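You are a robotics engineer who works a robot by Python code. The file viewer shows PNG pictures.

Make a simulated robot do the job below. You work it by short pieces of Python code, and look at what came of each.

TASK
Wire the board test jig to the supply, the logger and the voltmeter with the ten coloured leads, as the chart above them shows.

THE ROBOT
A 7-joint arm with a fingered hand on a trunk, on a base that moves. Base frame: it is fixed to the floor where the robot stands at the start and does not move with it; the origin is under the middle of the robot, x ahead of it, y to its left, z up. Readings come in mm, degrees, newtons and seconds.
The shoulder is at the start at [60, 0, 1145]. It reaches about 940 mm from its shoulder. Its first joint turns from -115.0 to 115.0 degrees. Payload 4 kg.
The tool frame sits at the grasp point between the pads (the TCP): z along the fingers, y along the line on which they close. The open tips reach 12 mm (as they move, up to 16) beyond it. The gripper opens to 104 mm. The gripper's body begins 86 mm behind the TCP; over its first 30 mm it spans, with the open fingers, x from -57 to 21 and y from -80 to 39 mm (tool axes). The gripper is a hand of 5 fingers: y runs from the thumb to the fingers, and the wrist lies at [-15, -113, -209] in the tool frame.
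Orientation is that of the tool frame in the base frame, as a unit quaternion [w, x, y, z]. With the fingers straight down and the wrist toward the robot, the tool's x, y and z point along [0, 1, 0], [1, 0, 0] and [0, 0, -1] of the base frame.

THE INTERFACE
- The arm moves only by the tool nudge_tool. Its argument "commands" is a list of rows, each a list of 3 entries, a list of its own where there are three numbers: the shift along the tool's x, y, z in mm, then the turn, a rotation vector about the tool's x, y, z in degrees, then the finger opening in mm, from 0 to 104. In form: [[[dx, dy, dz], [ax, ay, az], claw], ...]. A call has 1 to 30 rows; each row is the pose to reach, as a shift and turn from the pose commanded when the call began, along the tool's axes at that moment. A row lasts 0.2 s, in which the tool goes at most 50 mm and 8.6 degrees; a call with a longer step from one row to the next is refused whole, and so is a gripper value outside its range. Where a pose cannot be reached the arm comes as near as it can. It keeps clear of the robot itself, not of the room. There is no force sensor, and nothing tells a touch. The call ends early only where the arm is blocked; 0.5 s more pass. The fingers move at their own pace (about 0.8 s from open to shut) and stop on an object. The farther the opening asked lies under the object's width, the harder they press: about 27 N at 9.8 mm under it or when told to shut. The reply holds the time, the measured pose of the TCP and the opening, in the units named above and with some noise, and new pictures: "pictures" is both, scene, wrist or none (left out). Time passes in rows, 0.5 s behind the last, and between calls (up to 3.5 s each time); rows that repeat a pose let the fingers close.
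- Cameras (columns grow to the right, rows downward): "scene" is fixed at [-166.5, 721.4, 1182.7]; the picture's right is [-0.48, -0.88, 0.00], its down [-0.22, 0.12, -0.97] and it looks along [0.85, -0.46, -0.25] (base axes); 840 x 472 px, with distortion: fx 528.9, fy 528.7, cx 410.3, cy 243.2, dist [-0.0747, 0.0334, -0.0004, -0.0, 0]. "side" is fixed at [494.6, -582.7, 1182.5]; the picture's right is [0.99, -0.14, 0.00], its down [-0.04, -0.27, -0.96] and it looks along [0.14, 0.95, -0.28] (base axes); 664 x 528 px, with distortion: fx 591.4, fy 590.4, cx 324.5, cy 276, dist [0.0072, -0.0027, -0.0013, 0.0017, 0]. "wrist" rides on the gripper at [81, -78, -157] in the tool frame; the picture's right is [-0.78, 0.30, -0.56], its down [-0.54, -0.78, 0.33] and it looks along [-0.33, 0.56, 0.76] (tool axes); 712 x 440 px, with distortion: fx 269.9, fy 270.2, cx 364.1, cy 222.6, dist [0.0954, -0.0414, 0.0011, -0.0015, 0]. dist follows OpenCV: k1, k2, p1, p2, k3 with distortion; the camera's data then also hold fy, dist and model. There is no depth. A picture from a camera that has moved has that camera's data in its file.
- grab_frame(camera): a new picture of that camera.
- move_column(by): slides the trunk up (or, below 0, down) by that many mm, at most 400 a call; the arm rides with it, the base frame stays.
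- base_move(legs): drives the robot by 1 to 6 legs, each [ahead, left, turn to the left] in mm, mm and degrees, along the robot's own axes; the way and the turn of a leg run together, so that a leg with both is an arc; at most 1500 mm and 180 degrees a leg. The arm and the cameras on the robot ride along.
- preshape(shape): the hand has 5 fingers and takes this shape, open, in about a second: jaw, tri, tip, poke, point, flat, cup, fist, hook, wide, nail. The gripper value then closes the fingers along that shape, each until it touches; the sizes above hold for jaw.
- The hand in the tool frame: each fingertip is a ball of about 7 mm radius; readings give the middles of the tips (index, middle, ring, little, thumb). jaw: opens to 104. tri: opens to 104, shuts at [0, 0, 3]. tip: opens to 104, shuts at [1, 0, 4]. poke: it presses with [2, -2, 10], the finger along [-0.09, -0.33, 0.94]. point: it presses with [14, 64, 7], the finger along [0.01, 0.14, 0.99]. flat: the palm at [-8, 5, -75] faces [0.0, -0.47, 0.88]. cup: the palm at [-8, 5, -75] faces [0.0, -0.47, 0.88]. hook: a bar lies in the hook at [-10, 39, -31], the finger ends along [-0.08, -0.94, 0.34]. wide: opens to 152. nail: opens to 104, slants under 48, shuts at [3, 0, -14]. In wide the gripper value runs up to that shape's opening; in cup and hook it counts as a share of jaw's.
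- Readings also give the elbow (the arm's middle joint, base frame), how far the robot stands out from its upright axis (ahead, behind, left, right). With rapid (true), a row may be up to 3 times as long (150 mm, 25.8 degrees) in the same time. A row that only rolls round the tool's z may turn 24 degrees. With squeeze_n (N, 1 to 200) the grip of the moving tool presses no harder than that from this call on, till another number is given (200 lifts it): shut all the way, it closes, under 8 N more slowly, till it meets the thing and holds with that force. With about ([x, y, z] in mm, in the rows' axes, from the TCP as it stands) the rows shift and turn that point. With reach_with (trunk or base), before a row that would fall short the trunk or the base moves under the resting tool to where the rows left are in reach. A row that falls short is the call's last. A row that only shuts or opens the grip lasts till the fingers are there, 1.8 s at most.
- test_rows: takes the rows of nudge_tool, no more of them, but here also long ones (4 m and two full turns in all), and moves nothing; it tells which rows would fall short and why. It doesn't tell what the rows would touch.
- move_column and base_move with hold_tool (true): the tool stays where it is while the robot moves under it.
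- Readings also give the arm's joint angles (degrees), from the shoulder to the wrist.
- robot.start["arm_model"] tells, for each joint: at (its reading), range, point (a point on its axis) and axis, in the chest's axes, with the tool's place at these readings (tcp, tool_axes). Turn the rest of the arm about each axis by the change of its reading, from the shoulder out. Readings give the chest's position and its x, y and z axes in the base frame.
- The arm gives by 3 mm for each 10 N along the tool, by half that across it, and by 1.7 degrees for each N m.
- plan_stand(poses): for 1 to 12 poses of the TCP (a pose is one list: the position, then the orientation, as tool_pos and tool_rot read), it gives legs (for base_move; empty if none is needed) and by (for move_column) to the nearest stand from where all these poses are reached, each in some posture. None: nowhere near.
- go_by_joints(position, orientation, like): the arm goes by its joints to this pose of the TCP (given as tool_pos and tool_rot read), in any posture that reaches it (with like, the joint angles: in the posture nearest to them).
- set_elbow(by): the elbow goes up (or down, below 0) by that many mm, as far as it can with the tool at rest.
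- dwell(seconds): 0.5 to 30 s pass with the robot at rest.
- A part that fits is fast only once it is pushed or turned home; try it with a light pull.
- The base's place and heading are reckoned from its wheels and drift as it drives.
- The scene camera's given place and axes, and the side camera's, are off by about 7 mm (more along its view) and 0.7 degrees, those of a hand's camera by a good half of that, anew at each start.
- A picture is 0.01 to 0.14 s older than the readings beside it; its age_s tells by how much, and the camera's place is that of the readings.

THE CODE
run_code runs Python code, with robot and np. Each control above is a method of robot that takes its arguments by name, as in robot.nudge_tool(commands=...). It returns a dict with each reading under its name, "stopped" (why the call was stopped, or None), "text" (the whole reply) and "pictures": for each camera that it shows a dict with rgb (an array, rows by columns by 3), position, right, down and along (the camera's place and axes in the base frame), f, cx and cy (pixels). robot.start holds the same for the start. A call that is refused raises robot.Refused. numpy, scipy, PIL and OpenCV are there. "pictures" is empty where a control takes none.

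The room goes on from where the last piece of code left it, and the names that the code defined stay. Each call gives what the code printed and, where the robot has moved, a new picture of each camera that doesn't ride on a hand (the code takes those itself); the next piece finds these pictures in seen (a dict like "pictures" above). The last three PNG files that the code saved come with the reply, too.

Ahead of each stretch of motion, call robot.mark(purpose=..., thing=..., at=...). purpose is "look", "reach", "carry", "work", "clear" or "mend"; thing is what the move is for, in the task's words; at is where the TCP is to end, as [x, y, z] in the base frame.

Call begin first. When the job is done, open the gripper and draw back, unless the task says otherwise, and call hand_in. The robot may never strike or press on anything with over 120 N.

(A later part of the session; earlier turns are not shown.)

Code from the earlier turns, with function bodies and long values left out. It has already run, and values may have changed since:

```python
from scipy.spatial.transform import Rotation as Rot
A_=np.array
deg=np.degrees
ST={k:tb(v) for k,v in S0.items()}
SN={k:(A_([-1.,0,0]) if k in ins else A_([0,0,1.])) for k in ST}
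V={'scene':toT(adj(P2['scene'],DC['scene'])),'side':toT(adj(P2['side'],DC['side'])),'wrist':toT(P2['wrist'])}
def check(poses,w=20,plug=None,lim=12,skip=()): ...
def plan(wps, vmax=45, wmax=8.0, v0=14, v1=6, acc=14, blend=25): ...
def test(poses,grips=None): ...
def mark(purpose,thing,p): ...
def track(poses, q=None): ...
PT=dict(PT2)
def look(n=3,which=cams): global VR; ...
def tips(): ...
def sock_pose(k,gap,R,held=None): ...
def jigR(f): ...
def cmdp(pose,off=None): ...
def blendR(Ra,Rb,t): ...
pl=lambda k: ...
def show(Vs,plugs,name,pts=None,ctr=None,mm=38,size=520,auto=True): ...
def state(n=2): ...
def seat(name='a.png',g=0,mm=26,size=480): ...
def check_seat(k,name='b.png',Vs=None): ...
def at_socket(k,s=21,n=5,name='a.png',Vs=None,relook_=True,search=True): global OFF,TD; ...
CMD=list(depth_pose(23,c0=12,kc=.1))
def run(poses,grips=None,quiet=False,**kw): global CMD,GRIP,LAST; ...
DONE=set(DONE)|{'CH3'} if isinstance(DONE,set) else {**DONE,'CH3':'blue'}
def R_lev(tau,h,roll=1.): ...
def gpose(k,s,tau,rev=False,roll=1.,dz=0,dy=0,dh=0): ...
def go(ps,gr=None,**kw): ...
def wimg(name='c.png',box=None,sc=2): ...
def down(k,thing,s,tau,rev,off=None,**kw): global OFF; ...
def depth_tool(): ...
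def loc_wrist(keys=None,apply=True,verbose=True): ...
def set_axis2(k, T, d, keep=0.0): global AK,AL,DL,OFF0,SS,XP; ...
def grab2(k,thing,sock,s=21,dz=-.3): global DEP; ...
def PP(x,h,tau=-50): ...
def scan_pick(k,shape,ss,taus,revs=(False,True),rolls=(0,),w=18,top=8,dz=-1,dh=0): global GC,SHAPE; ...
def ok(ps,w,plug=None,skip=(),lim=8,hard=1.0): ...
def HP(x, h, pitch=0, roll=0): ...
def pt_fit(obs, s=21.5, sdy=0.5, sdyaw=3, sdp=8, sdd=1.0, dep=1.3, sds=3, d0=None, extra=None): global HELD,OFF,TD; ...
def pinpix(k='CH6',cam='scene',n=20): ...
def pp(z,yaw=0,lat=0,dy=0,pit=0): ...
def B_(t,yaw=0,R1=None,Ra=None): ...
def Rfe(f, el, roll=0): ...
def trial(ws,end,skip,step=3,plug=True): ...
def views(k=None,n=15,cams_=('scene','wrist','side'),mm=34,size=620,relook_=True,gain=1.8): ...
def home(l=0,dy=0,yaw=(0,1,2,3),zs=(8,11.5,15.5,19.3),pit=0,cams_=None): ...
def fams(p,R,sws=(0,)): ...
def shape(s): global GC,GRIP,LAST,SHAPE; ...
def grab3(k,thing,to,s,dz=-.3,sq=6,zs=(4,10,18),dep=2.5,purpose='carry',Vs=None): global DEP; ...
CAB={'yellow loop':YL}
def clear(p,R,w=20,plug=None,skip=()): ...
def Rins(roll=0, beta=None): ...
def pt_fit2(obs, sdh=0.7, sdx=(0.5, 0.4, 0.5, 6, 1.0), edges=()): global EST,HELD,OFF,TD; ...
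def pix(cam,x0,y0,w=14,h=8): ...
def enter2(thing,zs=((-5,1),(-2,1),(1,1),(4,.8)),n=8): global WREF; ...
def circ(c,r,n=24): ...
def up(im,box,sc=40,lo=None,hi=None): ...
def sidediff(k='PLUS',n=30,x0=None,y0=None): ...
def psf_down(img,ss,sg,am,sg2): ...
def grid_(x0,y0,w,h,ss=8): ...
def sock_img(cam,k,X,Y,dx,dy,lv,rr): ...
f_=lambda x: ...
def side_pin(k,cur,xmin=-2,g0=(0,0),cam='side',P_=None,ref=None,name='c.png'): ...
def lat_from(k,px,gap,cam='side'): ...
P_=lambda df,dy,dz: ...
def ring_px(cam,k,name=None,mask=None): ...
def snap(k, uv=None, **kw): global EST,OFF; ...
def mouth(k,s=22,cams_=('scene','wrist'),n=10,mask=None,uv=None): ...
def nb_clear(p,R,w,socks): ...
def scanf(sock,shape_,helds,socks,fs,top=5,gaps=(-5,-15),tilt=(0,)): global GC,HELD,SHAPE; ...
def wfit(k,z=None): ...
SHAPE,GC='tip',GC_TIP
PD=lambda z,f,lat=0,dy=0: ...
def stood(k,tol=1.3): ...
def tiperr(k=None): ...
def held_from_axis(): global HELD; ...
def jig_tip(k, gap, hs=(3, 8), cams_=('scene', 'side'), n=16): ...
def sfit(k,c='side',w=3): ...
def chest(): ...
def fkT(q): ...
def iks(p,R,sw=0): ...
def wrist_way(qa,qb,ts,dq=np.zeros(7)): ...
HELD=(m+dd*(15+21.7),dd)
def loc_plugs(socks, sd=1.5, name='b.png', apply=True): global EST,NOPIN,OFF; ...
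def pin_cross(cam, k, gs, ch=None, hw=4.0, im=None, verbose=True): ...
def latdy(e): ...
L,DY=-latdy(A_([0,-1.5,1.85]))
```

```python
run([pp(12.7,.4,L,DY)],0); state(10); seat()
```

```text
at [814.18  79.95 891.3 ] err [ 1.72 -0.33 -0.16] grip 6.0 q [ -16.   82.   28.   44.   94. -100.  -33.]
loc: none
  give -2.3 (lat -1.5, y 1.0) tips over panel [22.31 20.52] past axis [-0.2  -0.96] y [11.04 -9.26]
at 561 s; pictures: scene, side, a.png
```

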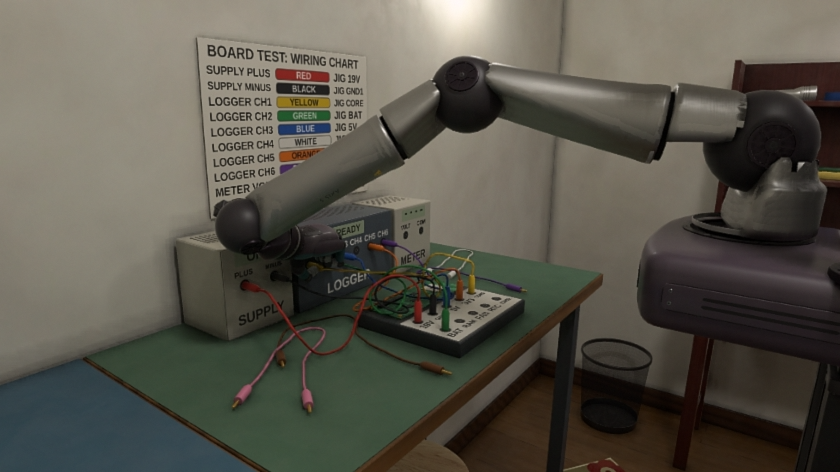

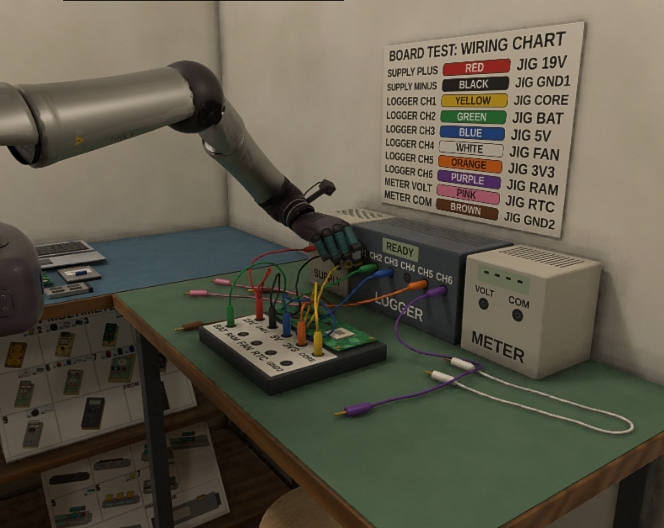

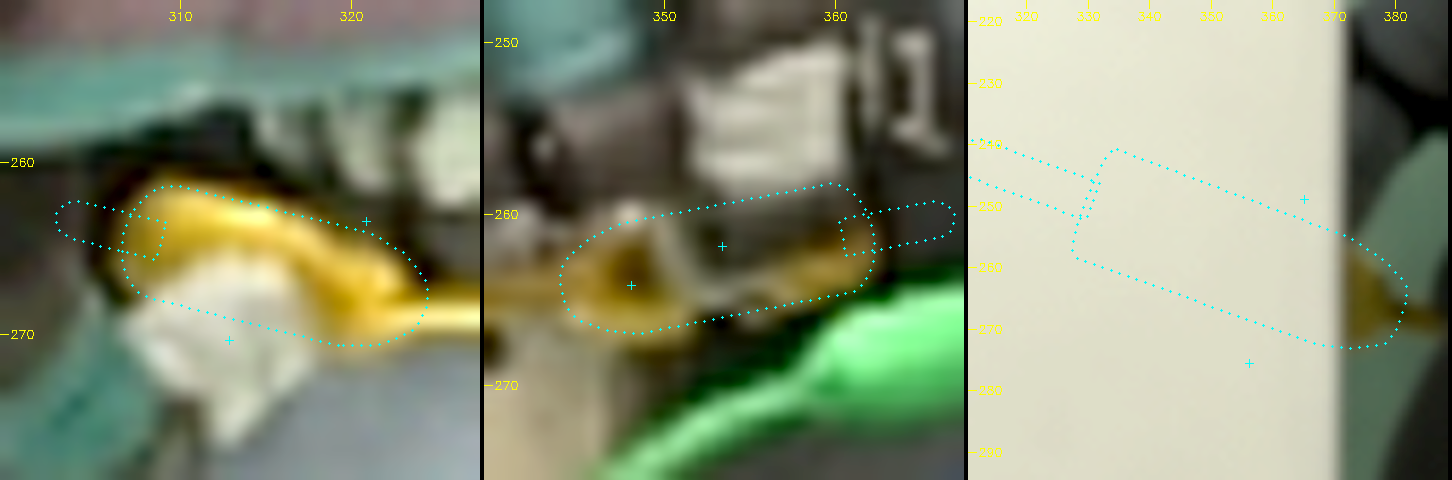

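```python
DONE['CH1']='yellow'
look(8); loc_wrist(verbose=False); sfit('purple1'); sfit('white1'); sfit('white2')
show({'side':V['side']},[pl(k) for k in ('purple1','white1','white2')],'a.png',mm=110,size=900,ctr=A_([670,-220,826.]))
scan_pick('purple1','nail',(22,),(20,),top=4)
scanf('RAM','nail',[(20,22)],['BAT','19V','GND1','5V'],range(-90,91,5),top=6)
gp=gpose('purple1',22,20,False,roll=1e-6,dz=-1.1); fams(*gp,sws=(-20,0,20))
```

```text
loc: none
purple1 -> [ 553.16 -225.68  826.61] 170.15034371545374
white1 -> [ 781.37 -184.29  826.61] 96.21372886724525
white2 -> [ 725.58 -200.58  826.61] 100.93044002181587
nail s 22 rev False tau 20 roll 0 clear 6.3 margin 35 [  48.   75.   20.   61.    5.   79. -112.] [(('table', 'ring'), (6.3, 0)), (('table', 'mid'), (7.7, 0)), (('table', 'lit'), (10.2, 0))]
nail s 22 rev True tau 20 roll 0 clear 6.3 margin 38 [ 17.  55.  -0. 114.  72. -36.  14.] [(('table', 'ring'), (6.3, 0)), (('table', 'mid'), (7.7, 0)), (('table', 'lit'), (10.2, 0))]
nail (20, 22) f 25 score 11.3 margin 33 [ 29.  63.   0. 119.  88.  74. 100.] [('BAT', (11.3, 'index')), ('jig', (14.9, 'index')), ('green', (15.3, 'index')), ('BATcord', (15.7, 'index'))]
nail (20, 22) f 30 score 10.8 margin 36 [ 29.  63.   0. 116.  82.  74. 103.] [('table', (10.8, 'cam')), ('BAT', (13.5, 'index')), ('jig', (14.9, 'index')), ('green', (17.6, 'index'))]
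nail (20, 22) f 20 score 9.1 margin 30 [ 29.  64.   0. 122.  94.  74.  97.] [('BAT', (9.1, 'index')), ('green', (13.3, 'index')), ('BATcord', (13.6, 'index')), ('jig', (14.9, 'index'))]
nail (20, 22) f 15 score 7.1 margin 28 [ 28.  64.  -0. 124. 100.  75.  94.] [('BAT', (7.1, 'index')), ('green', (10.4, 'mid')), ('BATcord', (11.2, 'mid')), ('jig', (14.9, 'index'))]
nail (20, 22) f -75 score 6.2 margin 30 [ -38.   64.    0.  122. -107.   76.  108.] [('green', (-6.1, 'ring')), ('19V', (6.2, 'index')), ('BATcord', (8.7, 'palm')), ('BAT', (9.6, 'index'))]
nail (20, 22) f -70 score 6.0 margin 27 [ -37.   64.    0.  125. -113.   77.  111.] [('green', (-8.0, 'ring')), ('BAT', (6.6, 'index')), ('19V', (7.3, 'index')), ('BATcord', (8.3, 'palm'))]
  sw -20 [  26.   74.  -20.   62.   43.   87. -131.]
  sw -20 [  26.   74.  -20.   62. -137.  -87.   49.]
  sw 0 [  37.   72.   -0.   62.   25.   81. -123.]
  sw 0 [  37.   72.   -0.   62. -155.  -81.   57.]
  sw 20 [  47.   74.   20.   62.    6.   78. -112.]
  sw 20 [  47.   74.   20.   62. -174.  -78.   68.]
at 561 s; pictures: a.png
```

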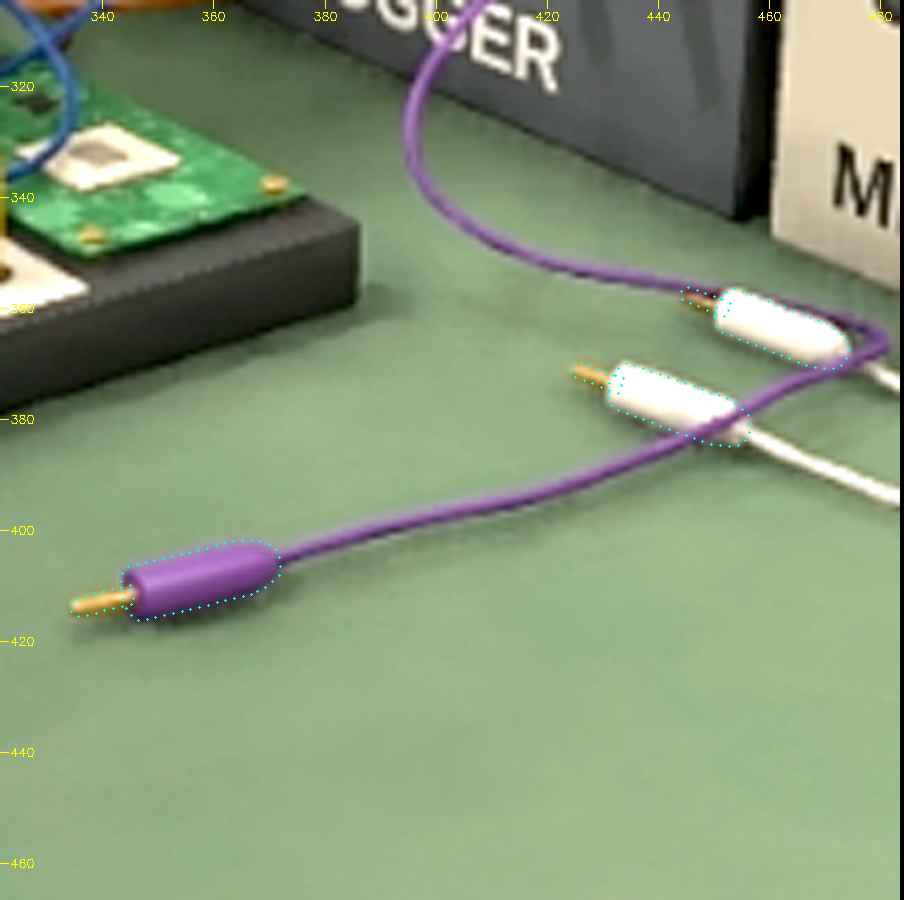

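```python
CAB['yellow']=A_([(612,-103,885),(615,-100,915),(640,-85,930),(680,-50,900)],float)
hp=cmdp((gp[0]+[0,0,17],gp[1]),A_([.2,-.5,-.5]))
b=CMD[0]-CMD[1][:,2]*22+[-10,0,8]
def way(ws,end,skip=(),w=17,plug=None,step=3,v1=5):
    ps=plan([CMD]+[(A_(p,float),R) for p,R in ws]+[end],v0=8,acc=10,v1=v1); print(len(ps),check(ps[1:],w,plug,16,skip)); Q=track(ps); print(Q[list(range(0,len(Q)-1,step))+[len(Q)-1]].round()); print('max step',np.abs(np.diff(Q,axis=0)).max(0).round(),'turn',round(max(deg(Rot.from_matrix(R@CMD[1].T).magnitude()) for p,R in ps))); return ps
ws=[(b,CMD[1]),(b+[-45,0,65],CMD[1]),((650,-20,1015),R_lev(10,35,-15)),((590,-130,1000),R_lev(8,90,-12)),((580,-215,935),R_lev(16,145,-3)),(hp[0]+[0,0,35],hp[1])]
ps=way(ws,hp,('purple1',))
```

```text
32 {('CH1', 'thumb'): (13.6, 0), ('CH1', 'index'): (15.5, 0)}
[[ -17.   80.   27.   45.   96. -100.  -33.]
 [ -15.   67.   29.   62.  100. -104.  -28.]
 [   2.   47.   38.   91.  102.  -83.  -33.]
 [  28.   35.   51.  107.  108.  -59.  -53.]
 [  54.   33.   62.  113.  116.  -43.  -87.]
 [  72.   40.   72.  116.  116.  -37. -121.]
 [  85.   56.   81.  113.  118.  -44. -158.]
 [  44.   33.   11.  103.   36.   45.  -82.]
 [  45.   45.    8.   89.   31.   63. -101.]
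 [  42.   60.    7.   72.   23.   78. -114.]
 [  40.   70.    6.   64.   19.   81. -119.]
 [  40.   70.    6.   64.   19.   81. -119.]]
max step [43. 31. 68. 12. 88. 84. 99.] turn 178
at 561 s; pictures: none, as the robot has not moved
```

```python
A0=b+[-45,0,65]; qa=iks(A0,CMD[1],25)[1]; qb=iks(hp[0]+[0,0,45],hp[1],-20)[1]; print(qa,qb)
for dq in ([0,-10,0,25,0,45,0],[0,-15,0,35,0,62,0]):
    w=wrist_way(qa,qb,np.linspace(0,1,9),dq); print(dq,'turn',sum(deg(Rot.from_matrix(a[1]@b_[1].T).magnitude()) for a,b_ in zip(w[:-1],w[1:])))
    for p,R,W in w: print('  ',p.round(),W.round(),R[:,2].round(2),R[:,0].round(2))
```

```text
[ -15.41   63.74   28.07   65.27  102.26 -103.55  -27.44] [  24.96   66.61  -21.68   65.9  -138.49  -90.63   50.1 ]
[0, -10, 0, 25, 0, 45, 0] turn 205.6627127755973
   [752.  90. 983.] [ 701.  285. 1111.] [ 0.23 -0.45 -0.86] [0.97 0.01 0.25]
   [ 862.   47. 1030.] [ 698.  210. 1089.] [ 0.68 -0.37 -0.63] [0.73 0.45 0.52]
   [ 914.   50. 1053.] [ 690.  130. 1072.] [ 0.85 -0.11 -0.51] [0.39 0.79 0.47]
   [ 917.   52. 1036.] [ 680.   49. 1061.] [ 0.82  0.09 -0.56] [0.08 0.96 0.28]
   [ 897.   30. 1002.] [ 672.  -31. 1054.] [ 0.73  0.18 -0.66] [-0.18  0.98  0.06]
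   [866.  -7. 967.] [ 669. -112. 1051.] [ 0.63  0.22 -0.75] [-0.44  0.89 -0.11]
   [813. -53. 928.] [ 667. -195. 1052.] [ 0.47  0.26 -0.85] [-0.71  0.68 -0.19]
   [ 719. -122.  886.] [ 662. -279. 1057.] [ 0.15  0.23 -0.96] [-0.92  0.38 -0.05]
   [ 587. -231.  875.] [ 652. -357. 1067.] [-0.34  0.06 -0.94] [-0.93  0.16  0.34]
[0, -15, 0, 35, 0, 62, 0] turn 201.59391242745306
   [752.  90. 983.] [ 701.  285. 1111.] [ 0.23 -0.45 -0.86] [0.97 0.01 0.25]
   [ 858.   68. 1014.] [ 683.  210. 1091.] [ 0.67 -0.27 -0.69] [0.71 0.5  0.5 ]
   [ 884.   84. 1007.] [ 660.  129. 1076.] [ 0.73  0.03 -0.68] [0.37 0.82 0.43]
   [853.  72. 965.] [ 639.   49. 1068.] [ 0.57  0.16 -0.8 ] [0.09 0.96 0.26]
   [819.  22. 928.] [ 628.  -27. 1062.] [ 0.44  0.12 -0.89] [-0.13  0.99  0.06]
   [803. -36. 911.] [ 629. -105. 1059.] [ 0.4   0.06 -0.91] [-0.36  0.93 -0.1 ]
   [783. -84. 899.] [ 638. -188. 1057.] [ 0.37  0.09 -0.93] [-0.64  0.75 -0.18]
   [ 713. -137.  876.] [ 648. -275. 1060.] [ 0.14  0.15 -0.98] [-0.89  0.45 -0.06]
   [ 587. -231.  875.] [ 652. -357. 1067.] [-0.34  0.06 -0.94] [-0.93  0.16  0.34]
at 561 s; pictures: none, as the robot has not moved
```

```python
Ps=[A0,(735,62,1012),(715,35,1025),(692,-5,1028),(668,-55,1020),(645,-110,1000),(620,-165,965),(598,-212,918),hp[0]+[0,0,40]]
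ws=[(b,CMD[1])]+[(p,x[1]) for p,x in zip(Ps,w)]
ps=way(ws,hp,('purple1',),step=2)
```

```text
33 {('CH1', 'thumb'): (13.6, 0), ('CH1', 'index'): (15.5, 0)}
[[ -17.   80.   27.   45.   96. -100.  -33.]
 [ -16.   73.   28.   54.   98. -102.  -30.]
 [ -13.   61.   31.   73.   97. -101.  -23.]
 [ -12.   53.   27.   91.   88.  -91.  -13.]
 [ -13.   46.   21.  106.   74.  -82.   -2.]
 [ -12.   40.   14.  119.   56.  -72.    5.]
 [  -9.   35.    5.  127.   32.  -64.   12.]
 [   5.   29.    6.  131.    6.  -54.   13.]
 [  18.   25.    7.  130.  -22.  -43.   16.]
 [  30.   25.    7.  127.  -52.  -41.   22.]
 [  40.   30.    6.  121.  -78.  -46.   24.]
 [  46.   38.    5.  111. -101.  -54.   27.]
 [  41.   45.   -4.   98. -117.  -65.   33.]
 [  35.   53.  -11.   85. -128.  -75.   39.]
 [  29.   62.  -17.   73. -137.  -84.   47.]
 [  28.   69.  -16.   65. -142.  -87.   52.]
 [  28.   71.  -16.   64. -142.  -86.   51.]]
max step [ 7.  6.  5. 12. 15.  6.  6.] turn 178
at 561 s; pictures: none, as the robot has not moved
```

```python
def travel(ws,end,w,cut=None,purpose=None,thing=None,at=None,v1=5,**kw):
    ps=plan([CMD]+[(A_(p,float),R) for p,R in ws]+[end],v0=8,acc=10,v1=v1); cuts=[0]+([cut] if cut else [])+[len(ps)]
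    if purpose: mark(purpose,thing,end[0] if at is None else at)
    for a,b_ in zip(cuts[:-1],cuts[1:]):
        t=test(ps[a:b_],w)
        if not t.startswith('every'): print(t); return False
        r=run(ps[a:b_],w,**kw)
        if r['stopped']: return False
    return True
def hover(k):
    look(1); look(4); loc_wrist(); print('est-cmd',EST[0]-CMD[0]); T,d=wfit(k); show(V,[(T,d)],'a.png',tips(),mm=40,size=420)
mark('clear','yellow lead in CH1',b); run([pp(14.6,.6,L,DY)],16,quiet=True)
if travel(ws,hp,17,17,'reach','purple lead',gp[0]): hover('purple1'); check_seat('CH1')
```

```text
at [ 680.21  -30.86 1023.3 ] err [ 0.81  0.4  -0.5 ] grip 16.9 q [ 24.  26.  14. 130. -20. -43.  12.]
at [ 586.79 -232.18  830.8 ] err [-0.43 -1.05  0.5 ] grip 16.9 q [  30.   71.  -13.   64. -144.  -85.   52.]
loc ['RAM', 'FAN', 'RTC', 'GND2', 'CH4'] -> [-2.07 -0.57 -0.23  0.01  0.01  0.03] max res px 0.1
est-cmd [-1.66 -1.28  0.25]
purple1 [ 553.51 -225.62  826.61] head 170.2
  gap 0.5 dir [ 1.   -0.01  0.01] step 0.00 [0.21 0.15 0.07 0.33 0.21]
at 570 s; pictures: scene, side, a.png, b.png
```

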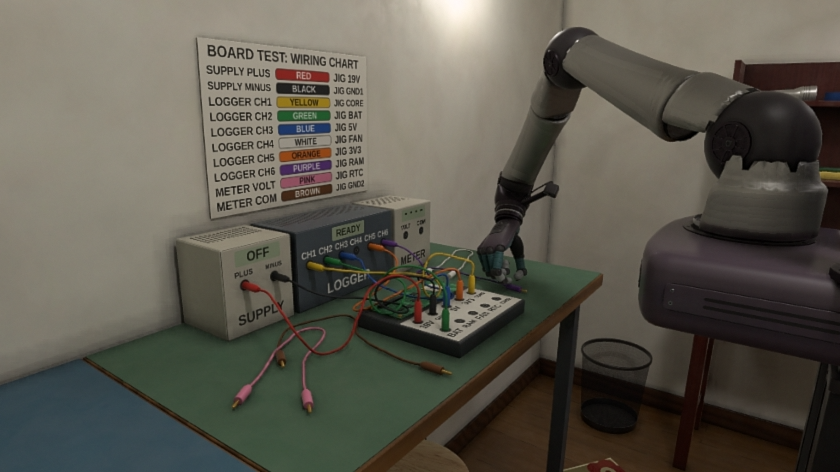

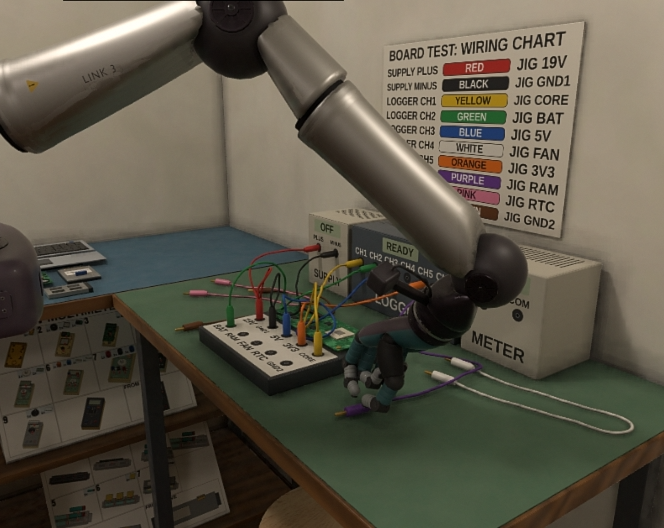

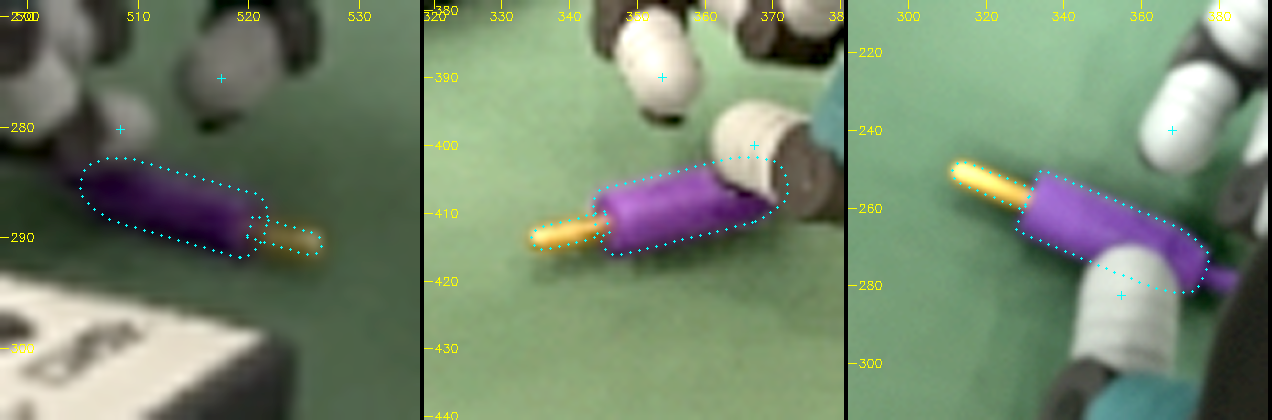

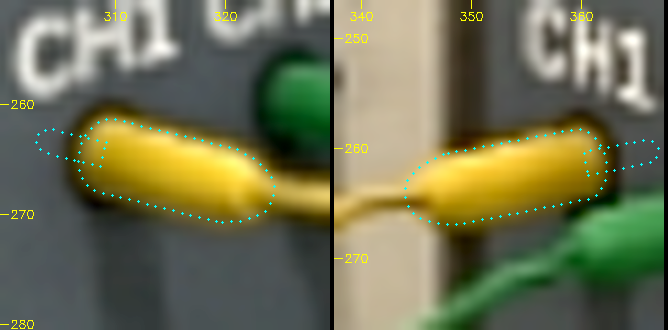

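```python
down('purple1','purple lead',22,20,False,roll=1e-6,dz=-1.1)
if stood('purple1'): print(grab2('purple1','purple lead','RAM',s=22))
else: show(V,[pl('purple1')],'a.png',tips(),mm=40,size=420)
```

```text
give [ 0.19 -0.61  0.65] tips z [827.38 829.14] lateral [ 16.3  -17.21] s [22.27 22.11] span 33.6 [  2.7  16.9 -13.8   3.4 -16.6 -15.5]
purple1 [ 553.36 -225.46  826.61] head 170.2
s [22.46 22.27] lateral [ 16.14 -17.36] z [827.38 829.14]
lifted: span 24.3 grip 8.6
dir [-0.99  0.14 -0.  ] pitch 20.0 yaw -1.8 step 0.00 [0.06 0.1  0.16 0.16 0.17] s [22.09 21.71] past axis [-1.71 -2.71] y [ 13.03 -11.27]
depth 1.5
True
at 574 s; pictures: scene, side, a.png
```

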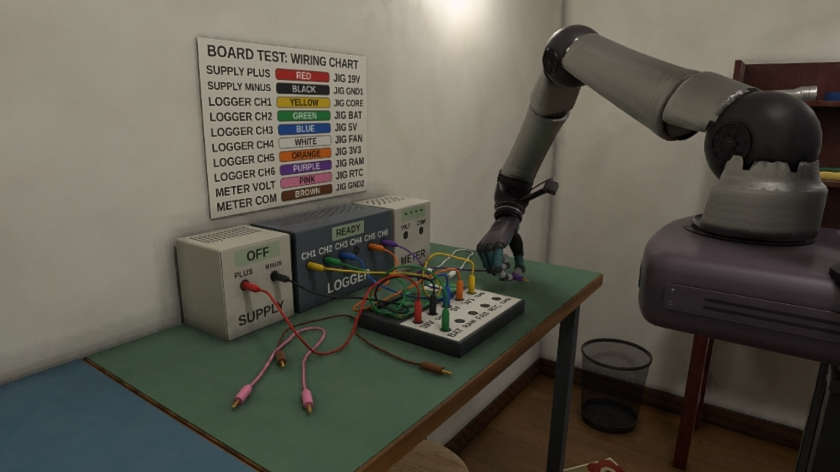

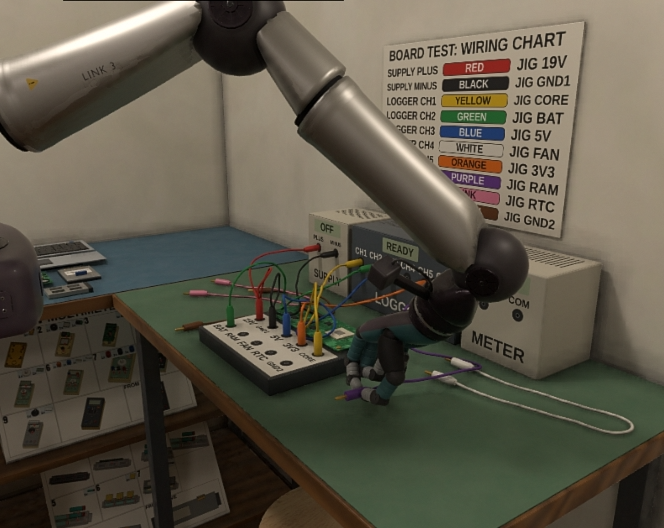

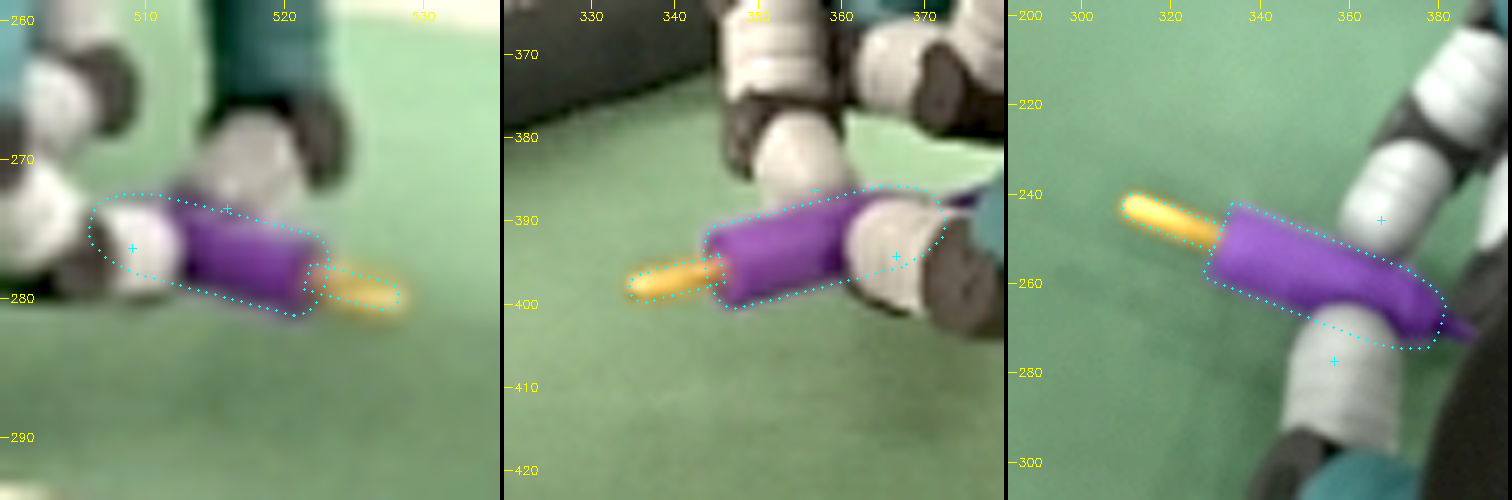

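```python
PT.pop('purple1',None)
Rs=jigR(25); end=cmdp(sock_pose('RAM',13,Rs),A_([-.6,-.6,-.4]))
R0_=CMD[1]
def pin_at(x,R): return (A_(x,float)-R@GC,R)
ws=[pin_at((596,-233,910),R0_),pin_at((598,-222,1030),blendR(R0_,Rs,.18)),pin_at((580,-150,1115),blendR(R0_,Rs,.42)),pin_at((558,-25,1075),blendR(R0_,Rs,.75)),pin_at((555,22,975),Rs),(end[0]+[0,0,30],Rs)]
ps=trial(ws,end,())
```

```text
20 {('jig', 'pin'): (13.4, 19)} reach ok
[[  30.   68.  -13.   64. -145.  -86.   53.]
 [  29.   57.  -14.   70. -143.  -91.   50.]
 [  35.   37.   -5.   84. -142.  -88.   39.]
 [  30.   22.   -8.  103. -129.  -83.   16.]
 [  25.   20.   -9.  123. -111.  -76.  -19.]
 [  26.   44.   -4.  127.  -96.  -78.  -67.]
 [  26.   58.   -3.  122.  -92.  -78.  -76.]
 [  26.   58.   -3.  122.  -92.  -78.  -76.]]
max step [ 2. 10.  4.  8.  6.  4. 17.]
at 574 s; pictures: scene, side
```

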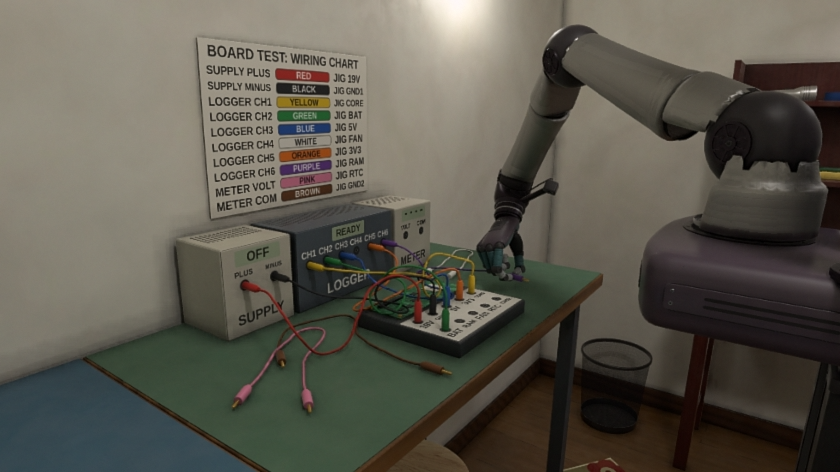

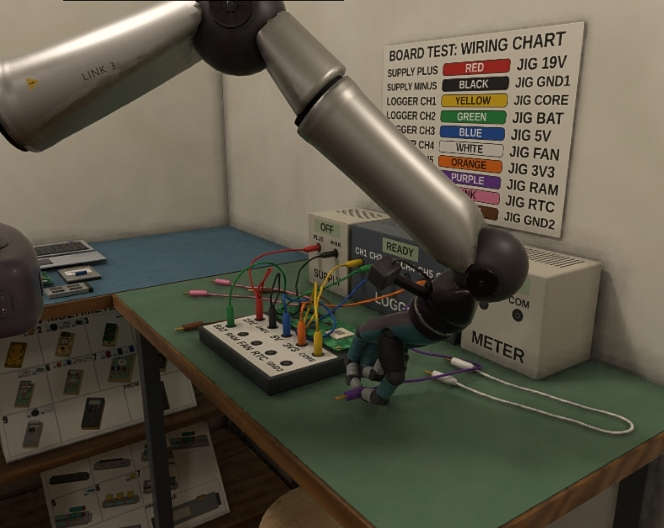

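```python
mark('carry','purple lead to RAM',sock_pose('RAM',-15,Rs)[0]); go(ps,0,squeeze_n=10)
T,d=at_socket('RAM',s=22,search=False); print('depth %.1f'%depth_tool()); wimg()
```

```text
at [570.7   32.51 892.8 ] err [-1.99 -0.37 -1.48] grip 7.0 q [ 37.  59.   8. 122. -98. -69. -76.]
loc: none
est-cmd [-1.97 -0.29 -1.23]
dir [-0.08 -0.04 -1.  ] pitch 14.7 yaw -1.9 step 0.12 [0.11 0.15 0.06 0.2  0.15] s [21.53 20.28] past axis [-2.51 -4.8 ] y [ 11.71 -11.79]
tip-socket [-2.18  0.28 12.47] angle 5.2
depth 4.0
at 578 s; pictures: scene, side, a.png, c.png
```

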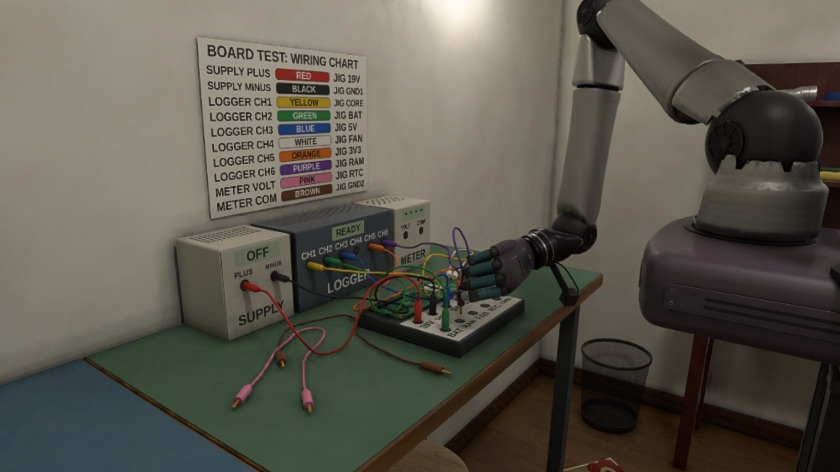

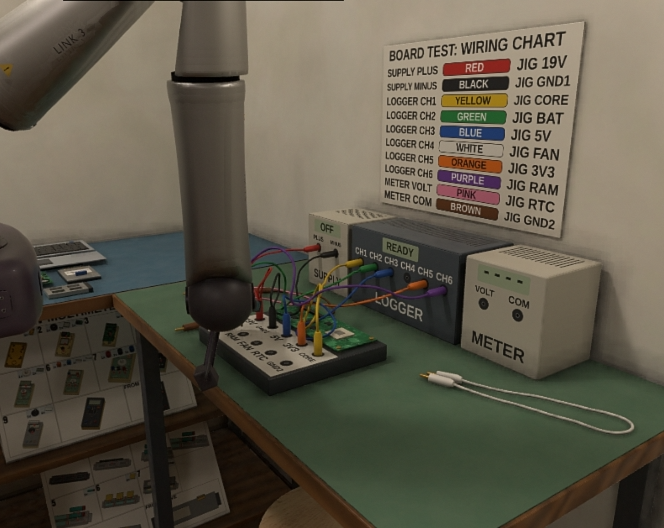

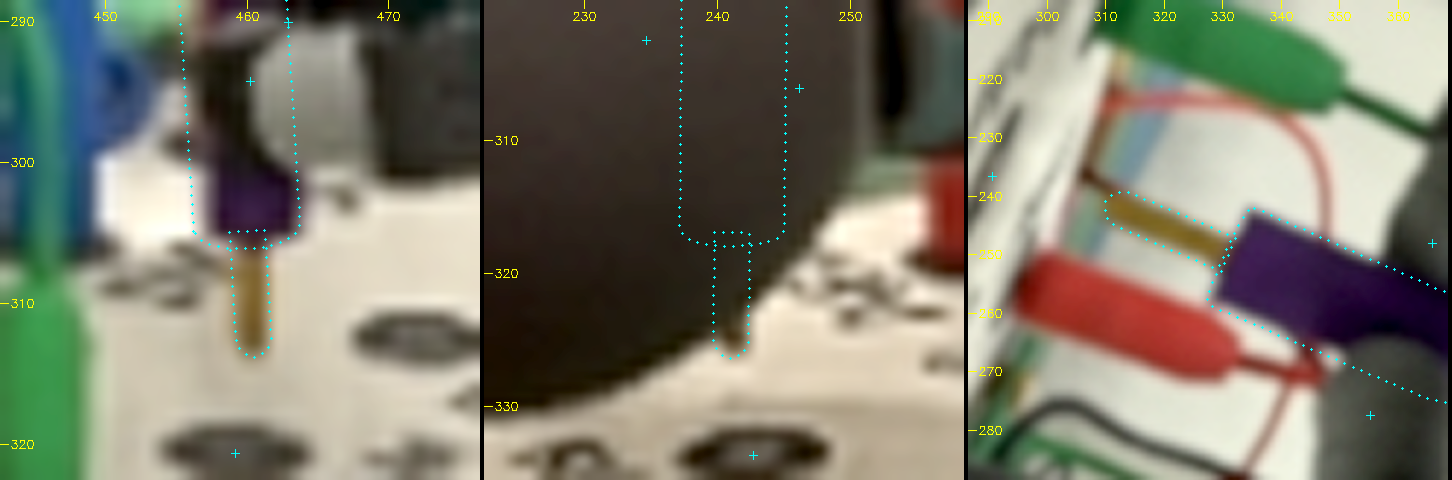

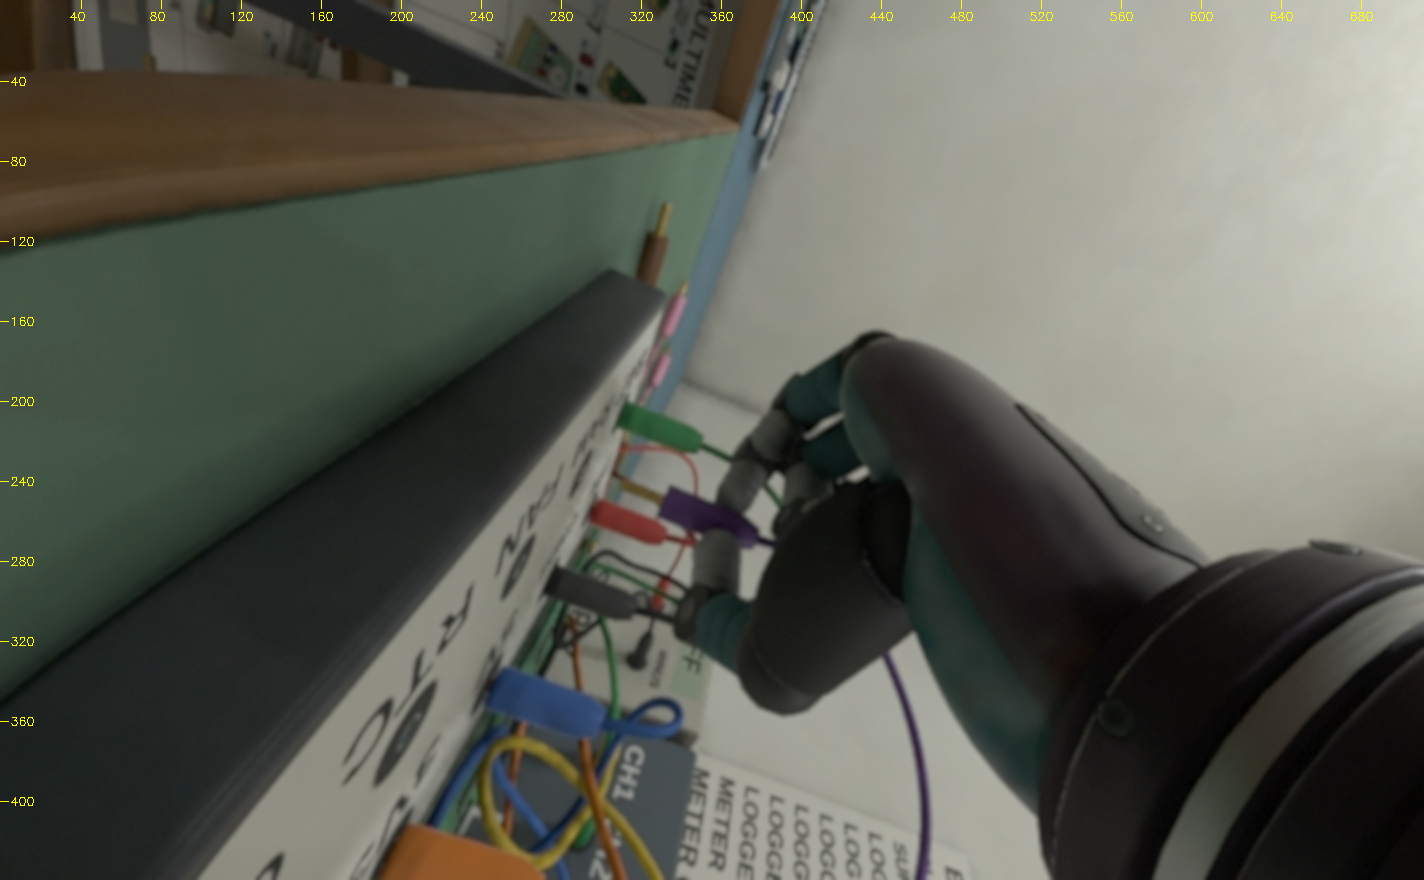

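```python
views('RAM',n=16,mm=30)
```

```text
loc: none
scene [[460.5, 313.7], [460.0, 304.9], [458.7, 284.0], [459.2, 320.6]]
wrist [[309.9, 240.9], [331.0, 250.1], [378.0, 270.5], [290.7, 236.7]]
side [[241.0, 326.4], [241.1, 316.9], [241.3, 294.7], [242.7, 333.7]]
at 578 s; pictures: a.png, b.png, c.png
```

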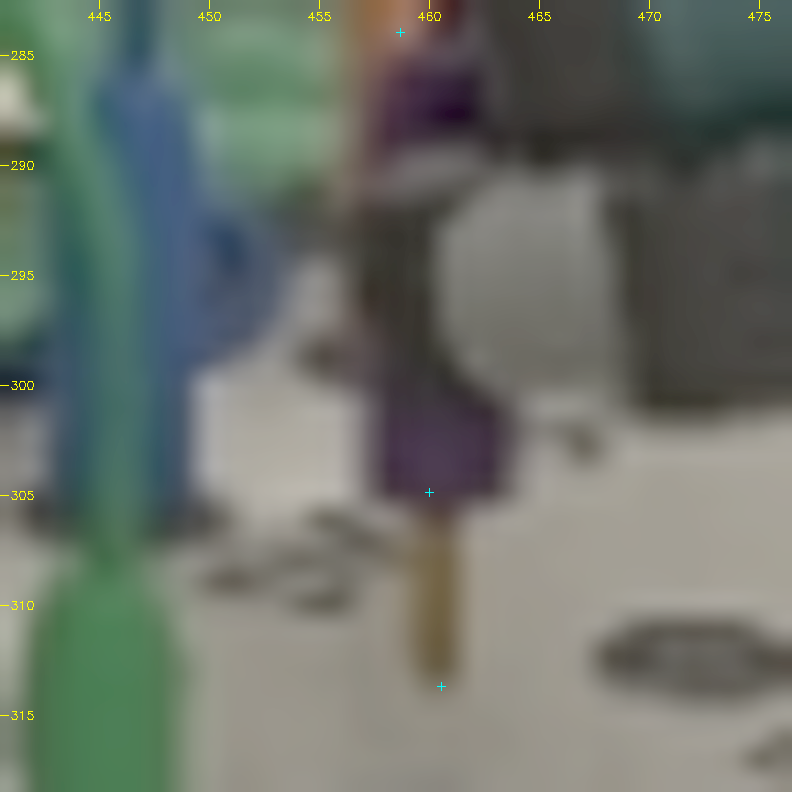

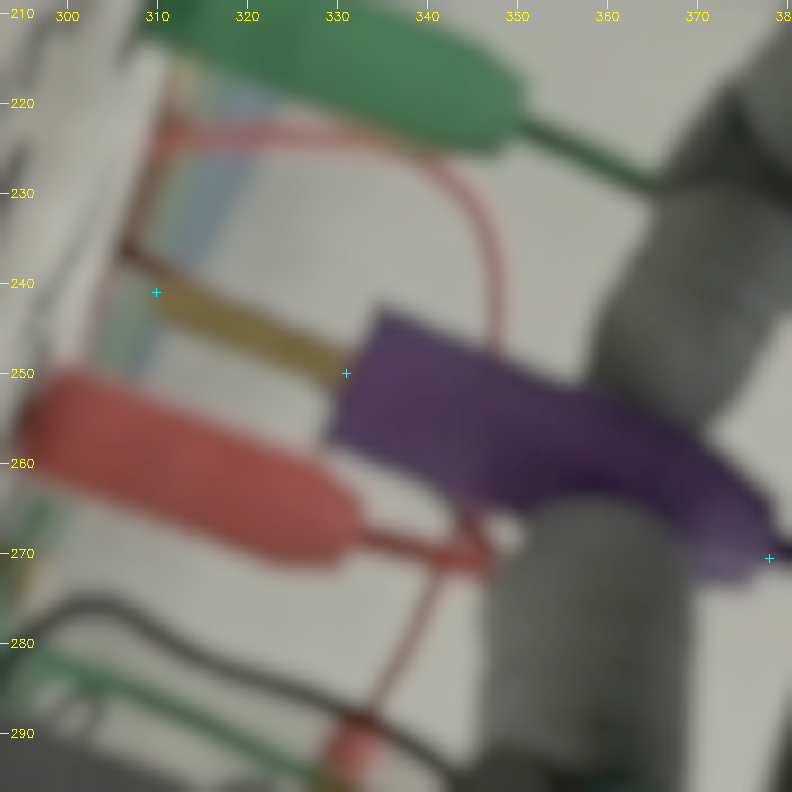

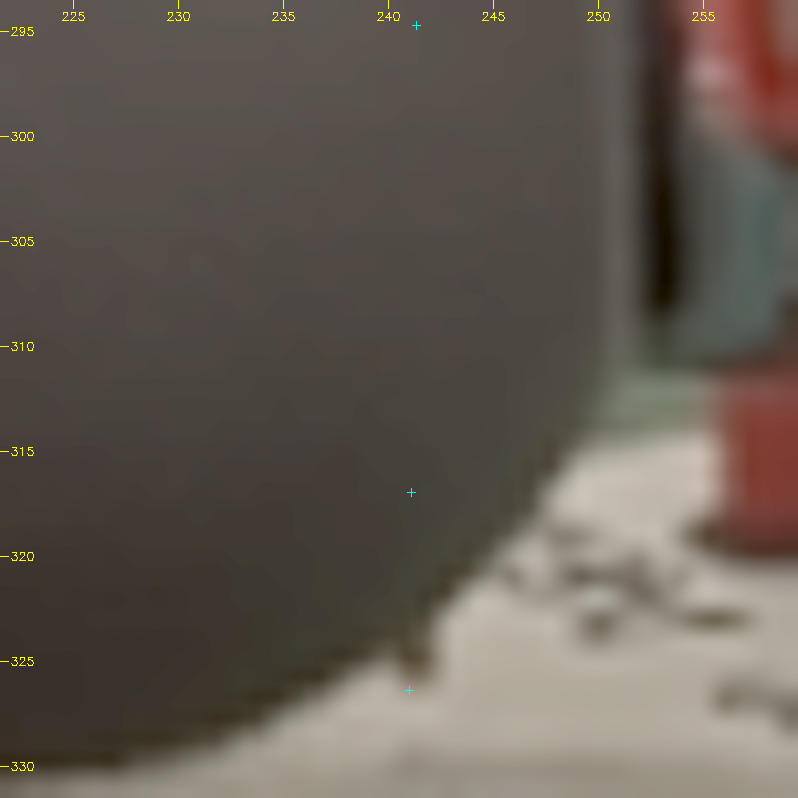

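```python
loc_plugs(['BAT','19V','GND1','5V'])
T,d=pt_fit([('scene',0,(460.3,313.7),.25),('scene',15,(460.3,305.0),.2),('scene',46,(460.2,287),.6),('wrist',0,(310,241.1),.5),('wrist',15,(331.5,250.3),.4),('wrist',50,(378.5,270.3),.6),('side',0,(241.2,326.2),.3)],s=21.5,dep=1.5)
print(T-ST['RAM'],d,HELD); show(V,[(T,d)],'a.png',tips(),mm=28,ctr=T-d*13,size=480)
```

```text
BAT seen off by [ 0.74  0.9  -0.87]
19V seen off by [ 0.55  0.71 -0.89]
GND1 seen off by [ 0.56  0.64 -0.73]
5V seen off by [1.29 0.6  1.64]
hand shift [-0.11 -0.07  0.17] res [array([ 0.06, -0.07, -0.66]), array([-0.09,  0.05, -0.69]), array([-0.11,  0.1 , -0.53]), array([ 0.15, -0.07,  1.87])]
x [ 2.28  0.72 21.67  3.69 -0.32] sd [0.43 0.28 0.15 0.91 0.63] res [-0.18 -0.05  0.23 -1.07  0.54 -1.43 -0.43 -0.11 -1.38 -0.56  0.69  0.8  -0.29  0.05] tip sd [0.24 0.32 0.15]
[-1.84  0.62 12.54] [-0.03  0.01 -1.  ] (array([37.12, -1.33, -0.73]), array([ 0.95, -0.01,  0.32]))
at 578 s; pictures: b.png, a.png
```

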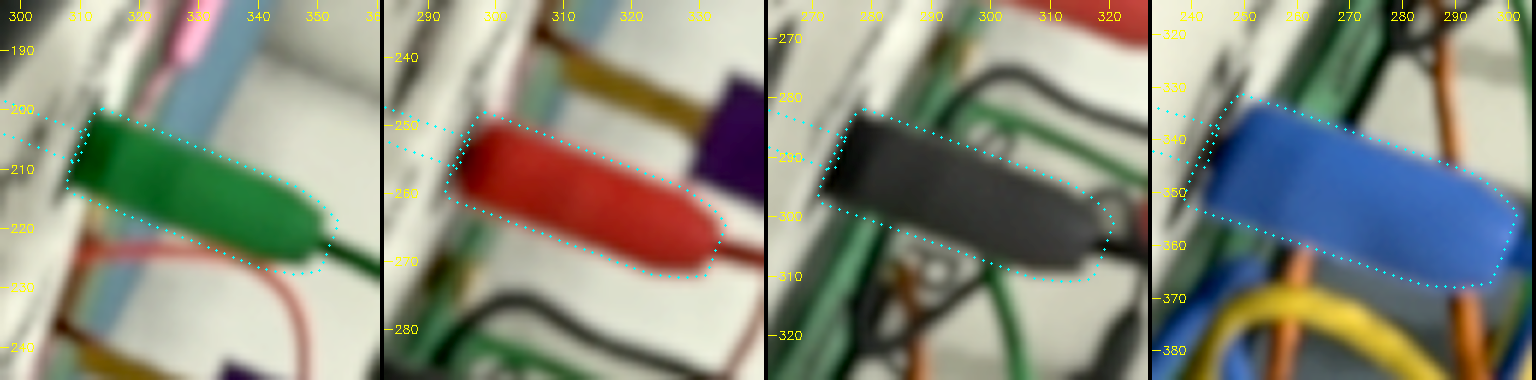

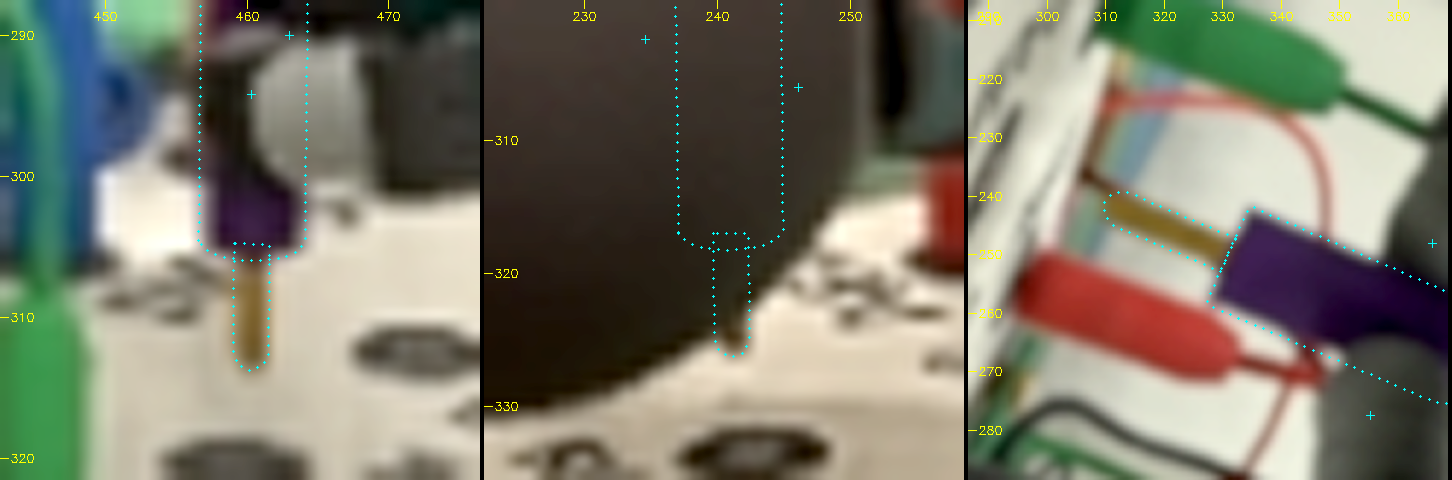

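```python
set_axis2('RAM',T,d); held_from_axis(); print(check([pp(20,2)],10,lim=14))
mark('work','purple lead into RAM',pp(15)[0])
run([pp(-8),pp(-3.2)],0,squeeze_n=14)
def meas(k,gap,socks=None,cams_=('scene','side'),n=20,gs=None,wrist=True):
    look(n); loc_wrist(verbose=False); A=[];b=[]
    if socks: loc_plugs(socks)
    for c in tuple(cams_)+(('wrist',) if wrist else ()):
        e,o=pin_cross(c,k,gap+A_((gs or {}).get(c,[2.5,4,6,8,10])),hw=3); A.append(e); b.append(o[:3].mean())
    x=np.linalg.lstsq(np.vstack([A,SN[k]]),np.r_[b,0],rcond=None)[0]; print('offset',x,'res',A_(A)@x-b,'lat,dy',latdy(x)); seat(g=15+gap); return x
x=meas('RAM',3.2,['BAT','19V','GND1'],gs={'side':[1.5,2,3,4]})
```

```text
s 21.8 turn [-0.71 -1.96  0.  ] DL [ 0. -0. -0.] {('BAT', 'index'): (10.8, 0)}
{('jig', 'thumb'): (9.6, 0), ('BAT', 'index'): (10.8, 0), ('jig', 'index'): (11.4, 0), ('table', 'cam'): (13.4, 0), ('BAT', 'mid'): (13.5, 0)}
at [570.04  31.61 885.4 ] err [-3.26 -1.1   0.08] grip 7.5 q [ 37.  61.   8. 121. -97. -69. -79.]
loc: none
BAT seen off by [0.44 1.8  0.44]
19V seen off by [0.36 1.63 2.08]
GND1 seen off by [-0.33  1.16  0.67]
hand shift [ 0.02 -1.23 -1.05] res [array([ 0.08, -0.05, -0.61]), array([ 0.01, -0.01,  1.03]), array([-0.09,  0.11, -0.38])]
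scene across [ 0.87  0.5  -0.  ] at [np.float64(5.7), np.float64(7.2), np.float64(9.2), np.float64(11.2), np.float64(13.2)] [-1.07 -1.07 -0.96 -0.94 -1.18]
side across [-0.9   0.44  0.  ] at [np.float64(4.7), np.float64(5.2), np.float64(6.2), np.float64(7.2)] [-2.4  -5.28 -5.46 -6.07]
wrist across [-0.78  0.63  0.  ] at [np.float64(5.7), np.float64(7.2), np.float64(9.2), np.float64(11.2), np.float64(13.2)] [0.39 0.38 0.37 0.31 0.03]
offset [ 0.81 -2.19  0.  ] res [ 0.65  2.69 -2.39] lat,dy [-0.2  -2.32]
at 579 s; pictures: scene, side, b.png, a.png
```

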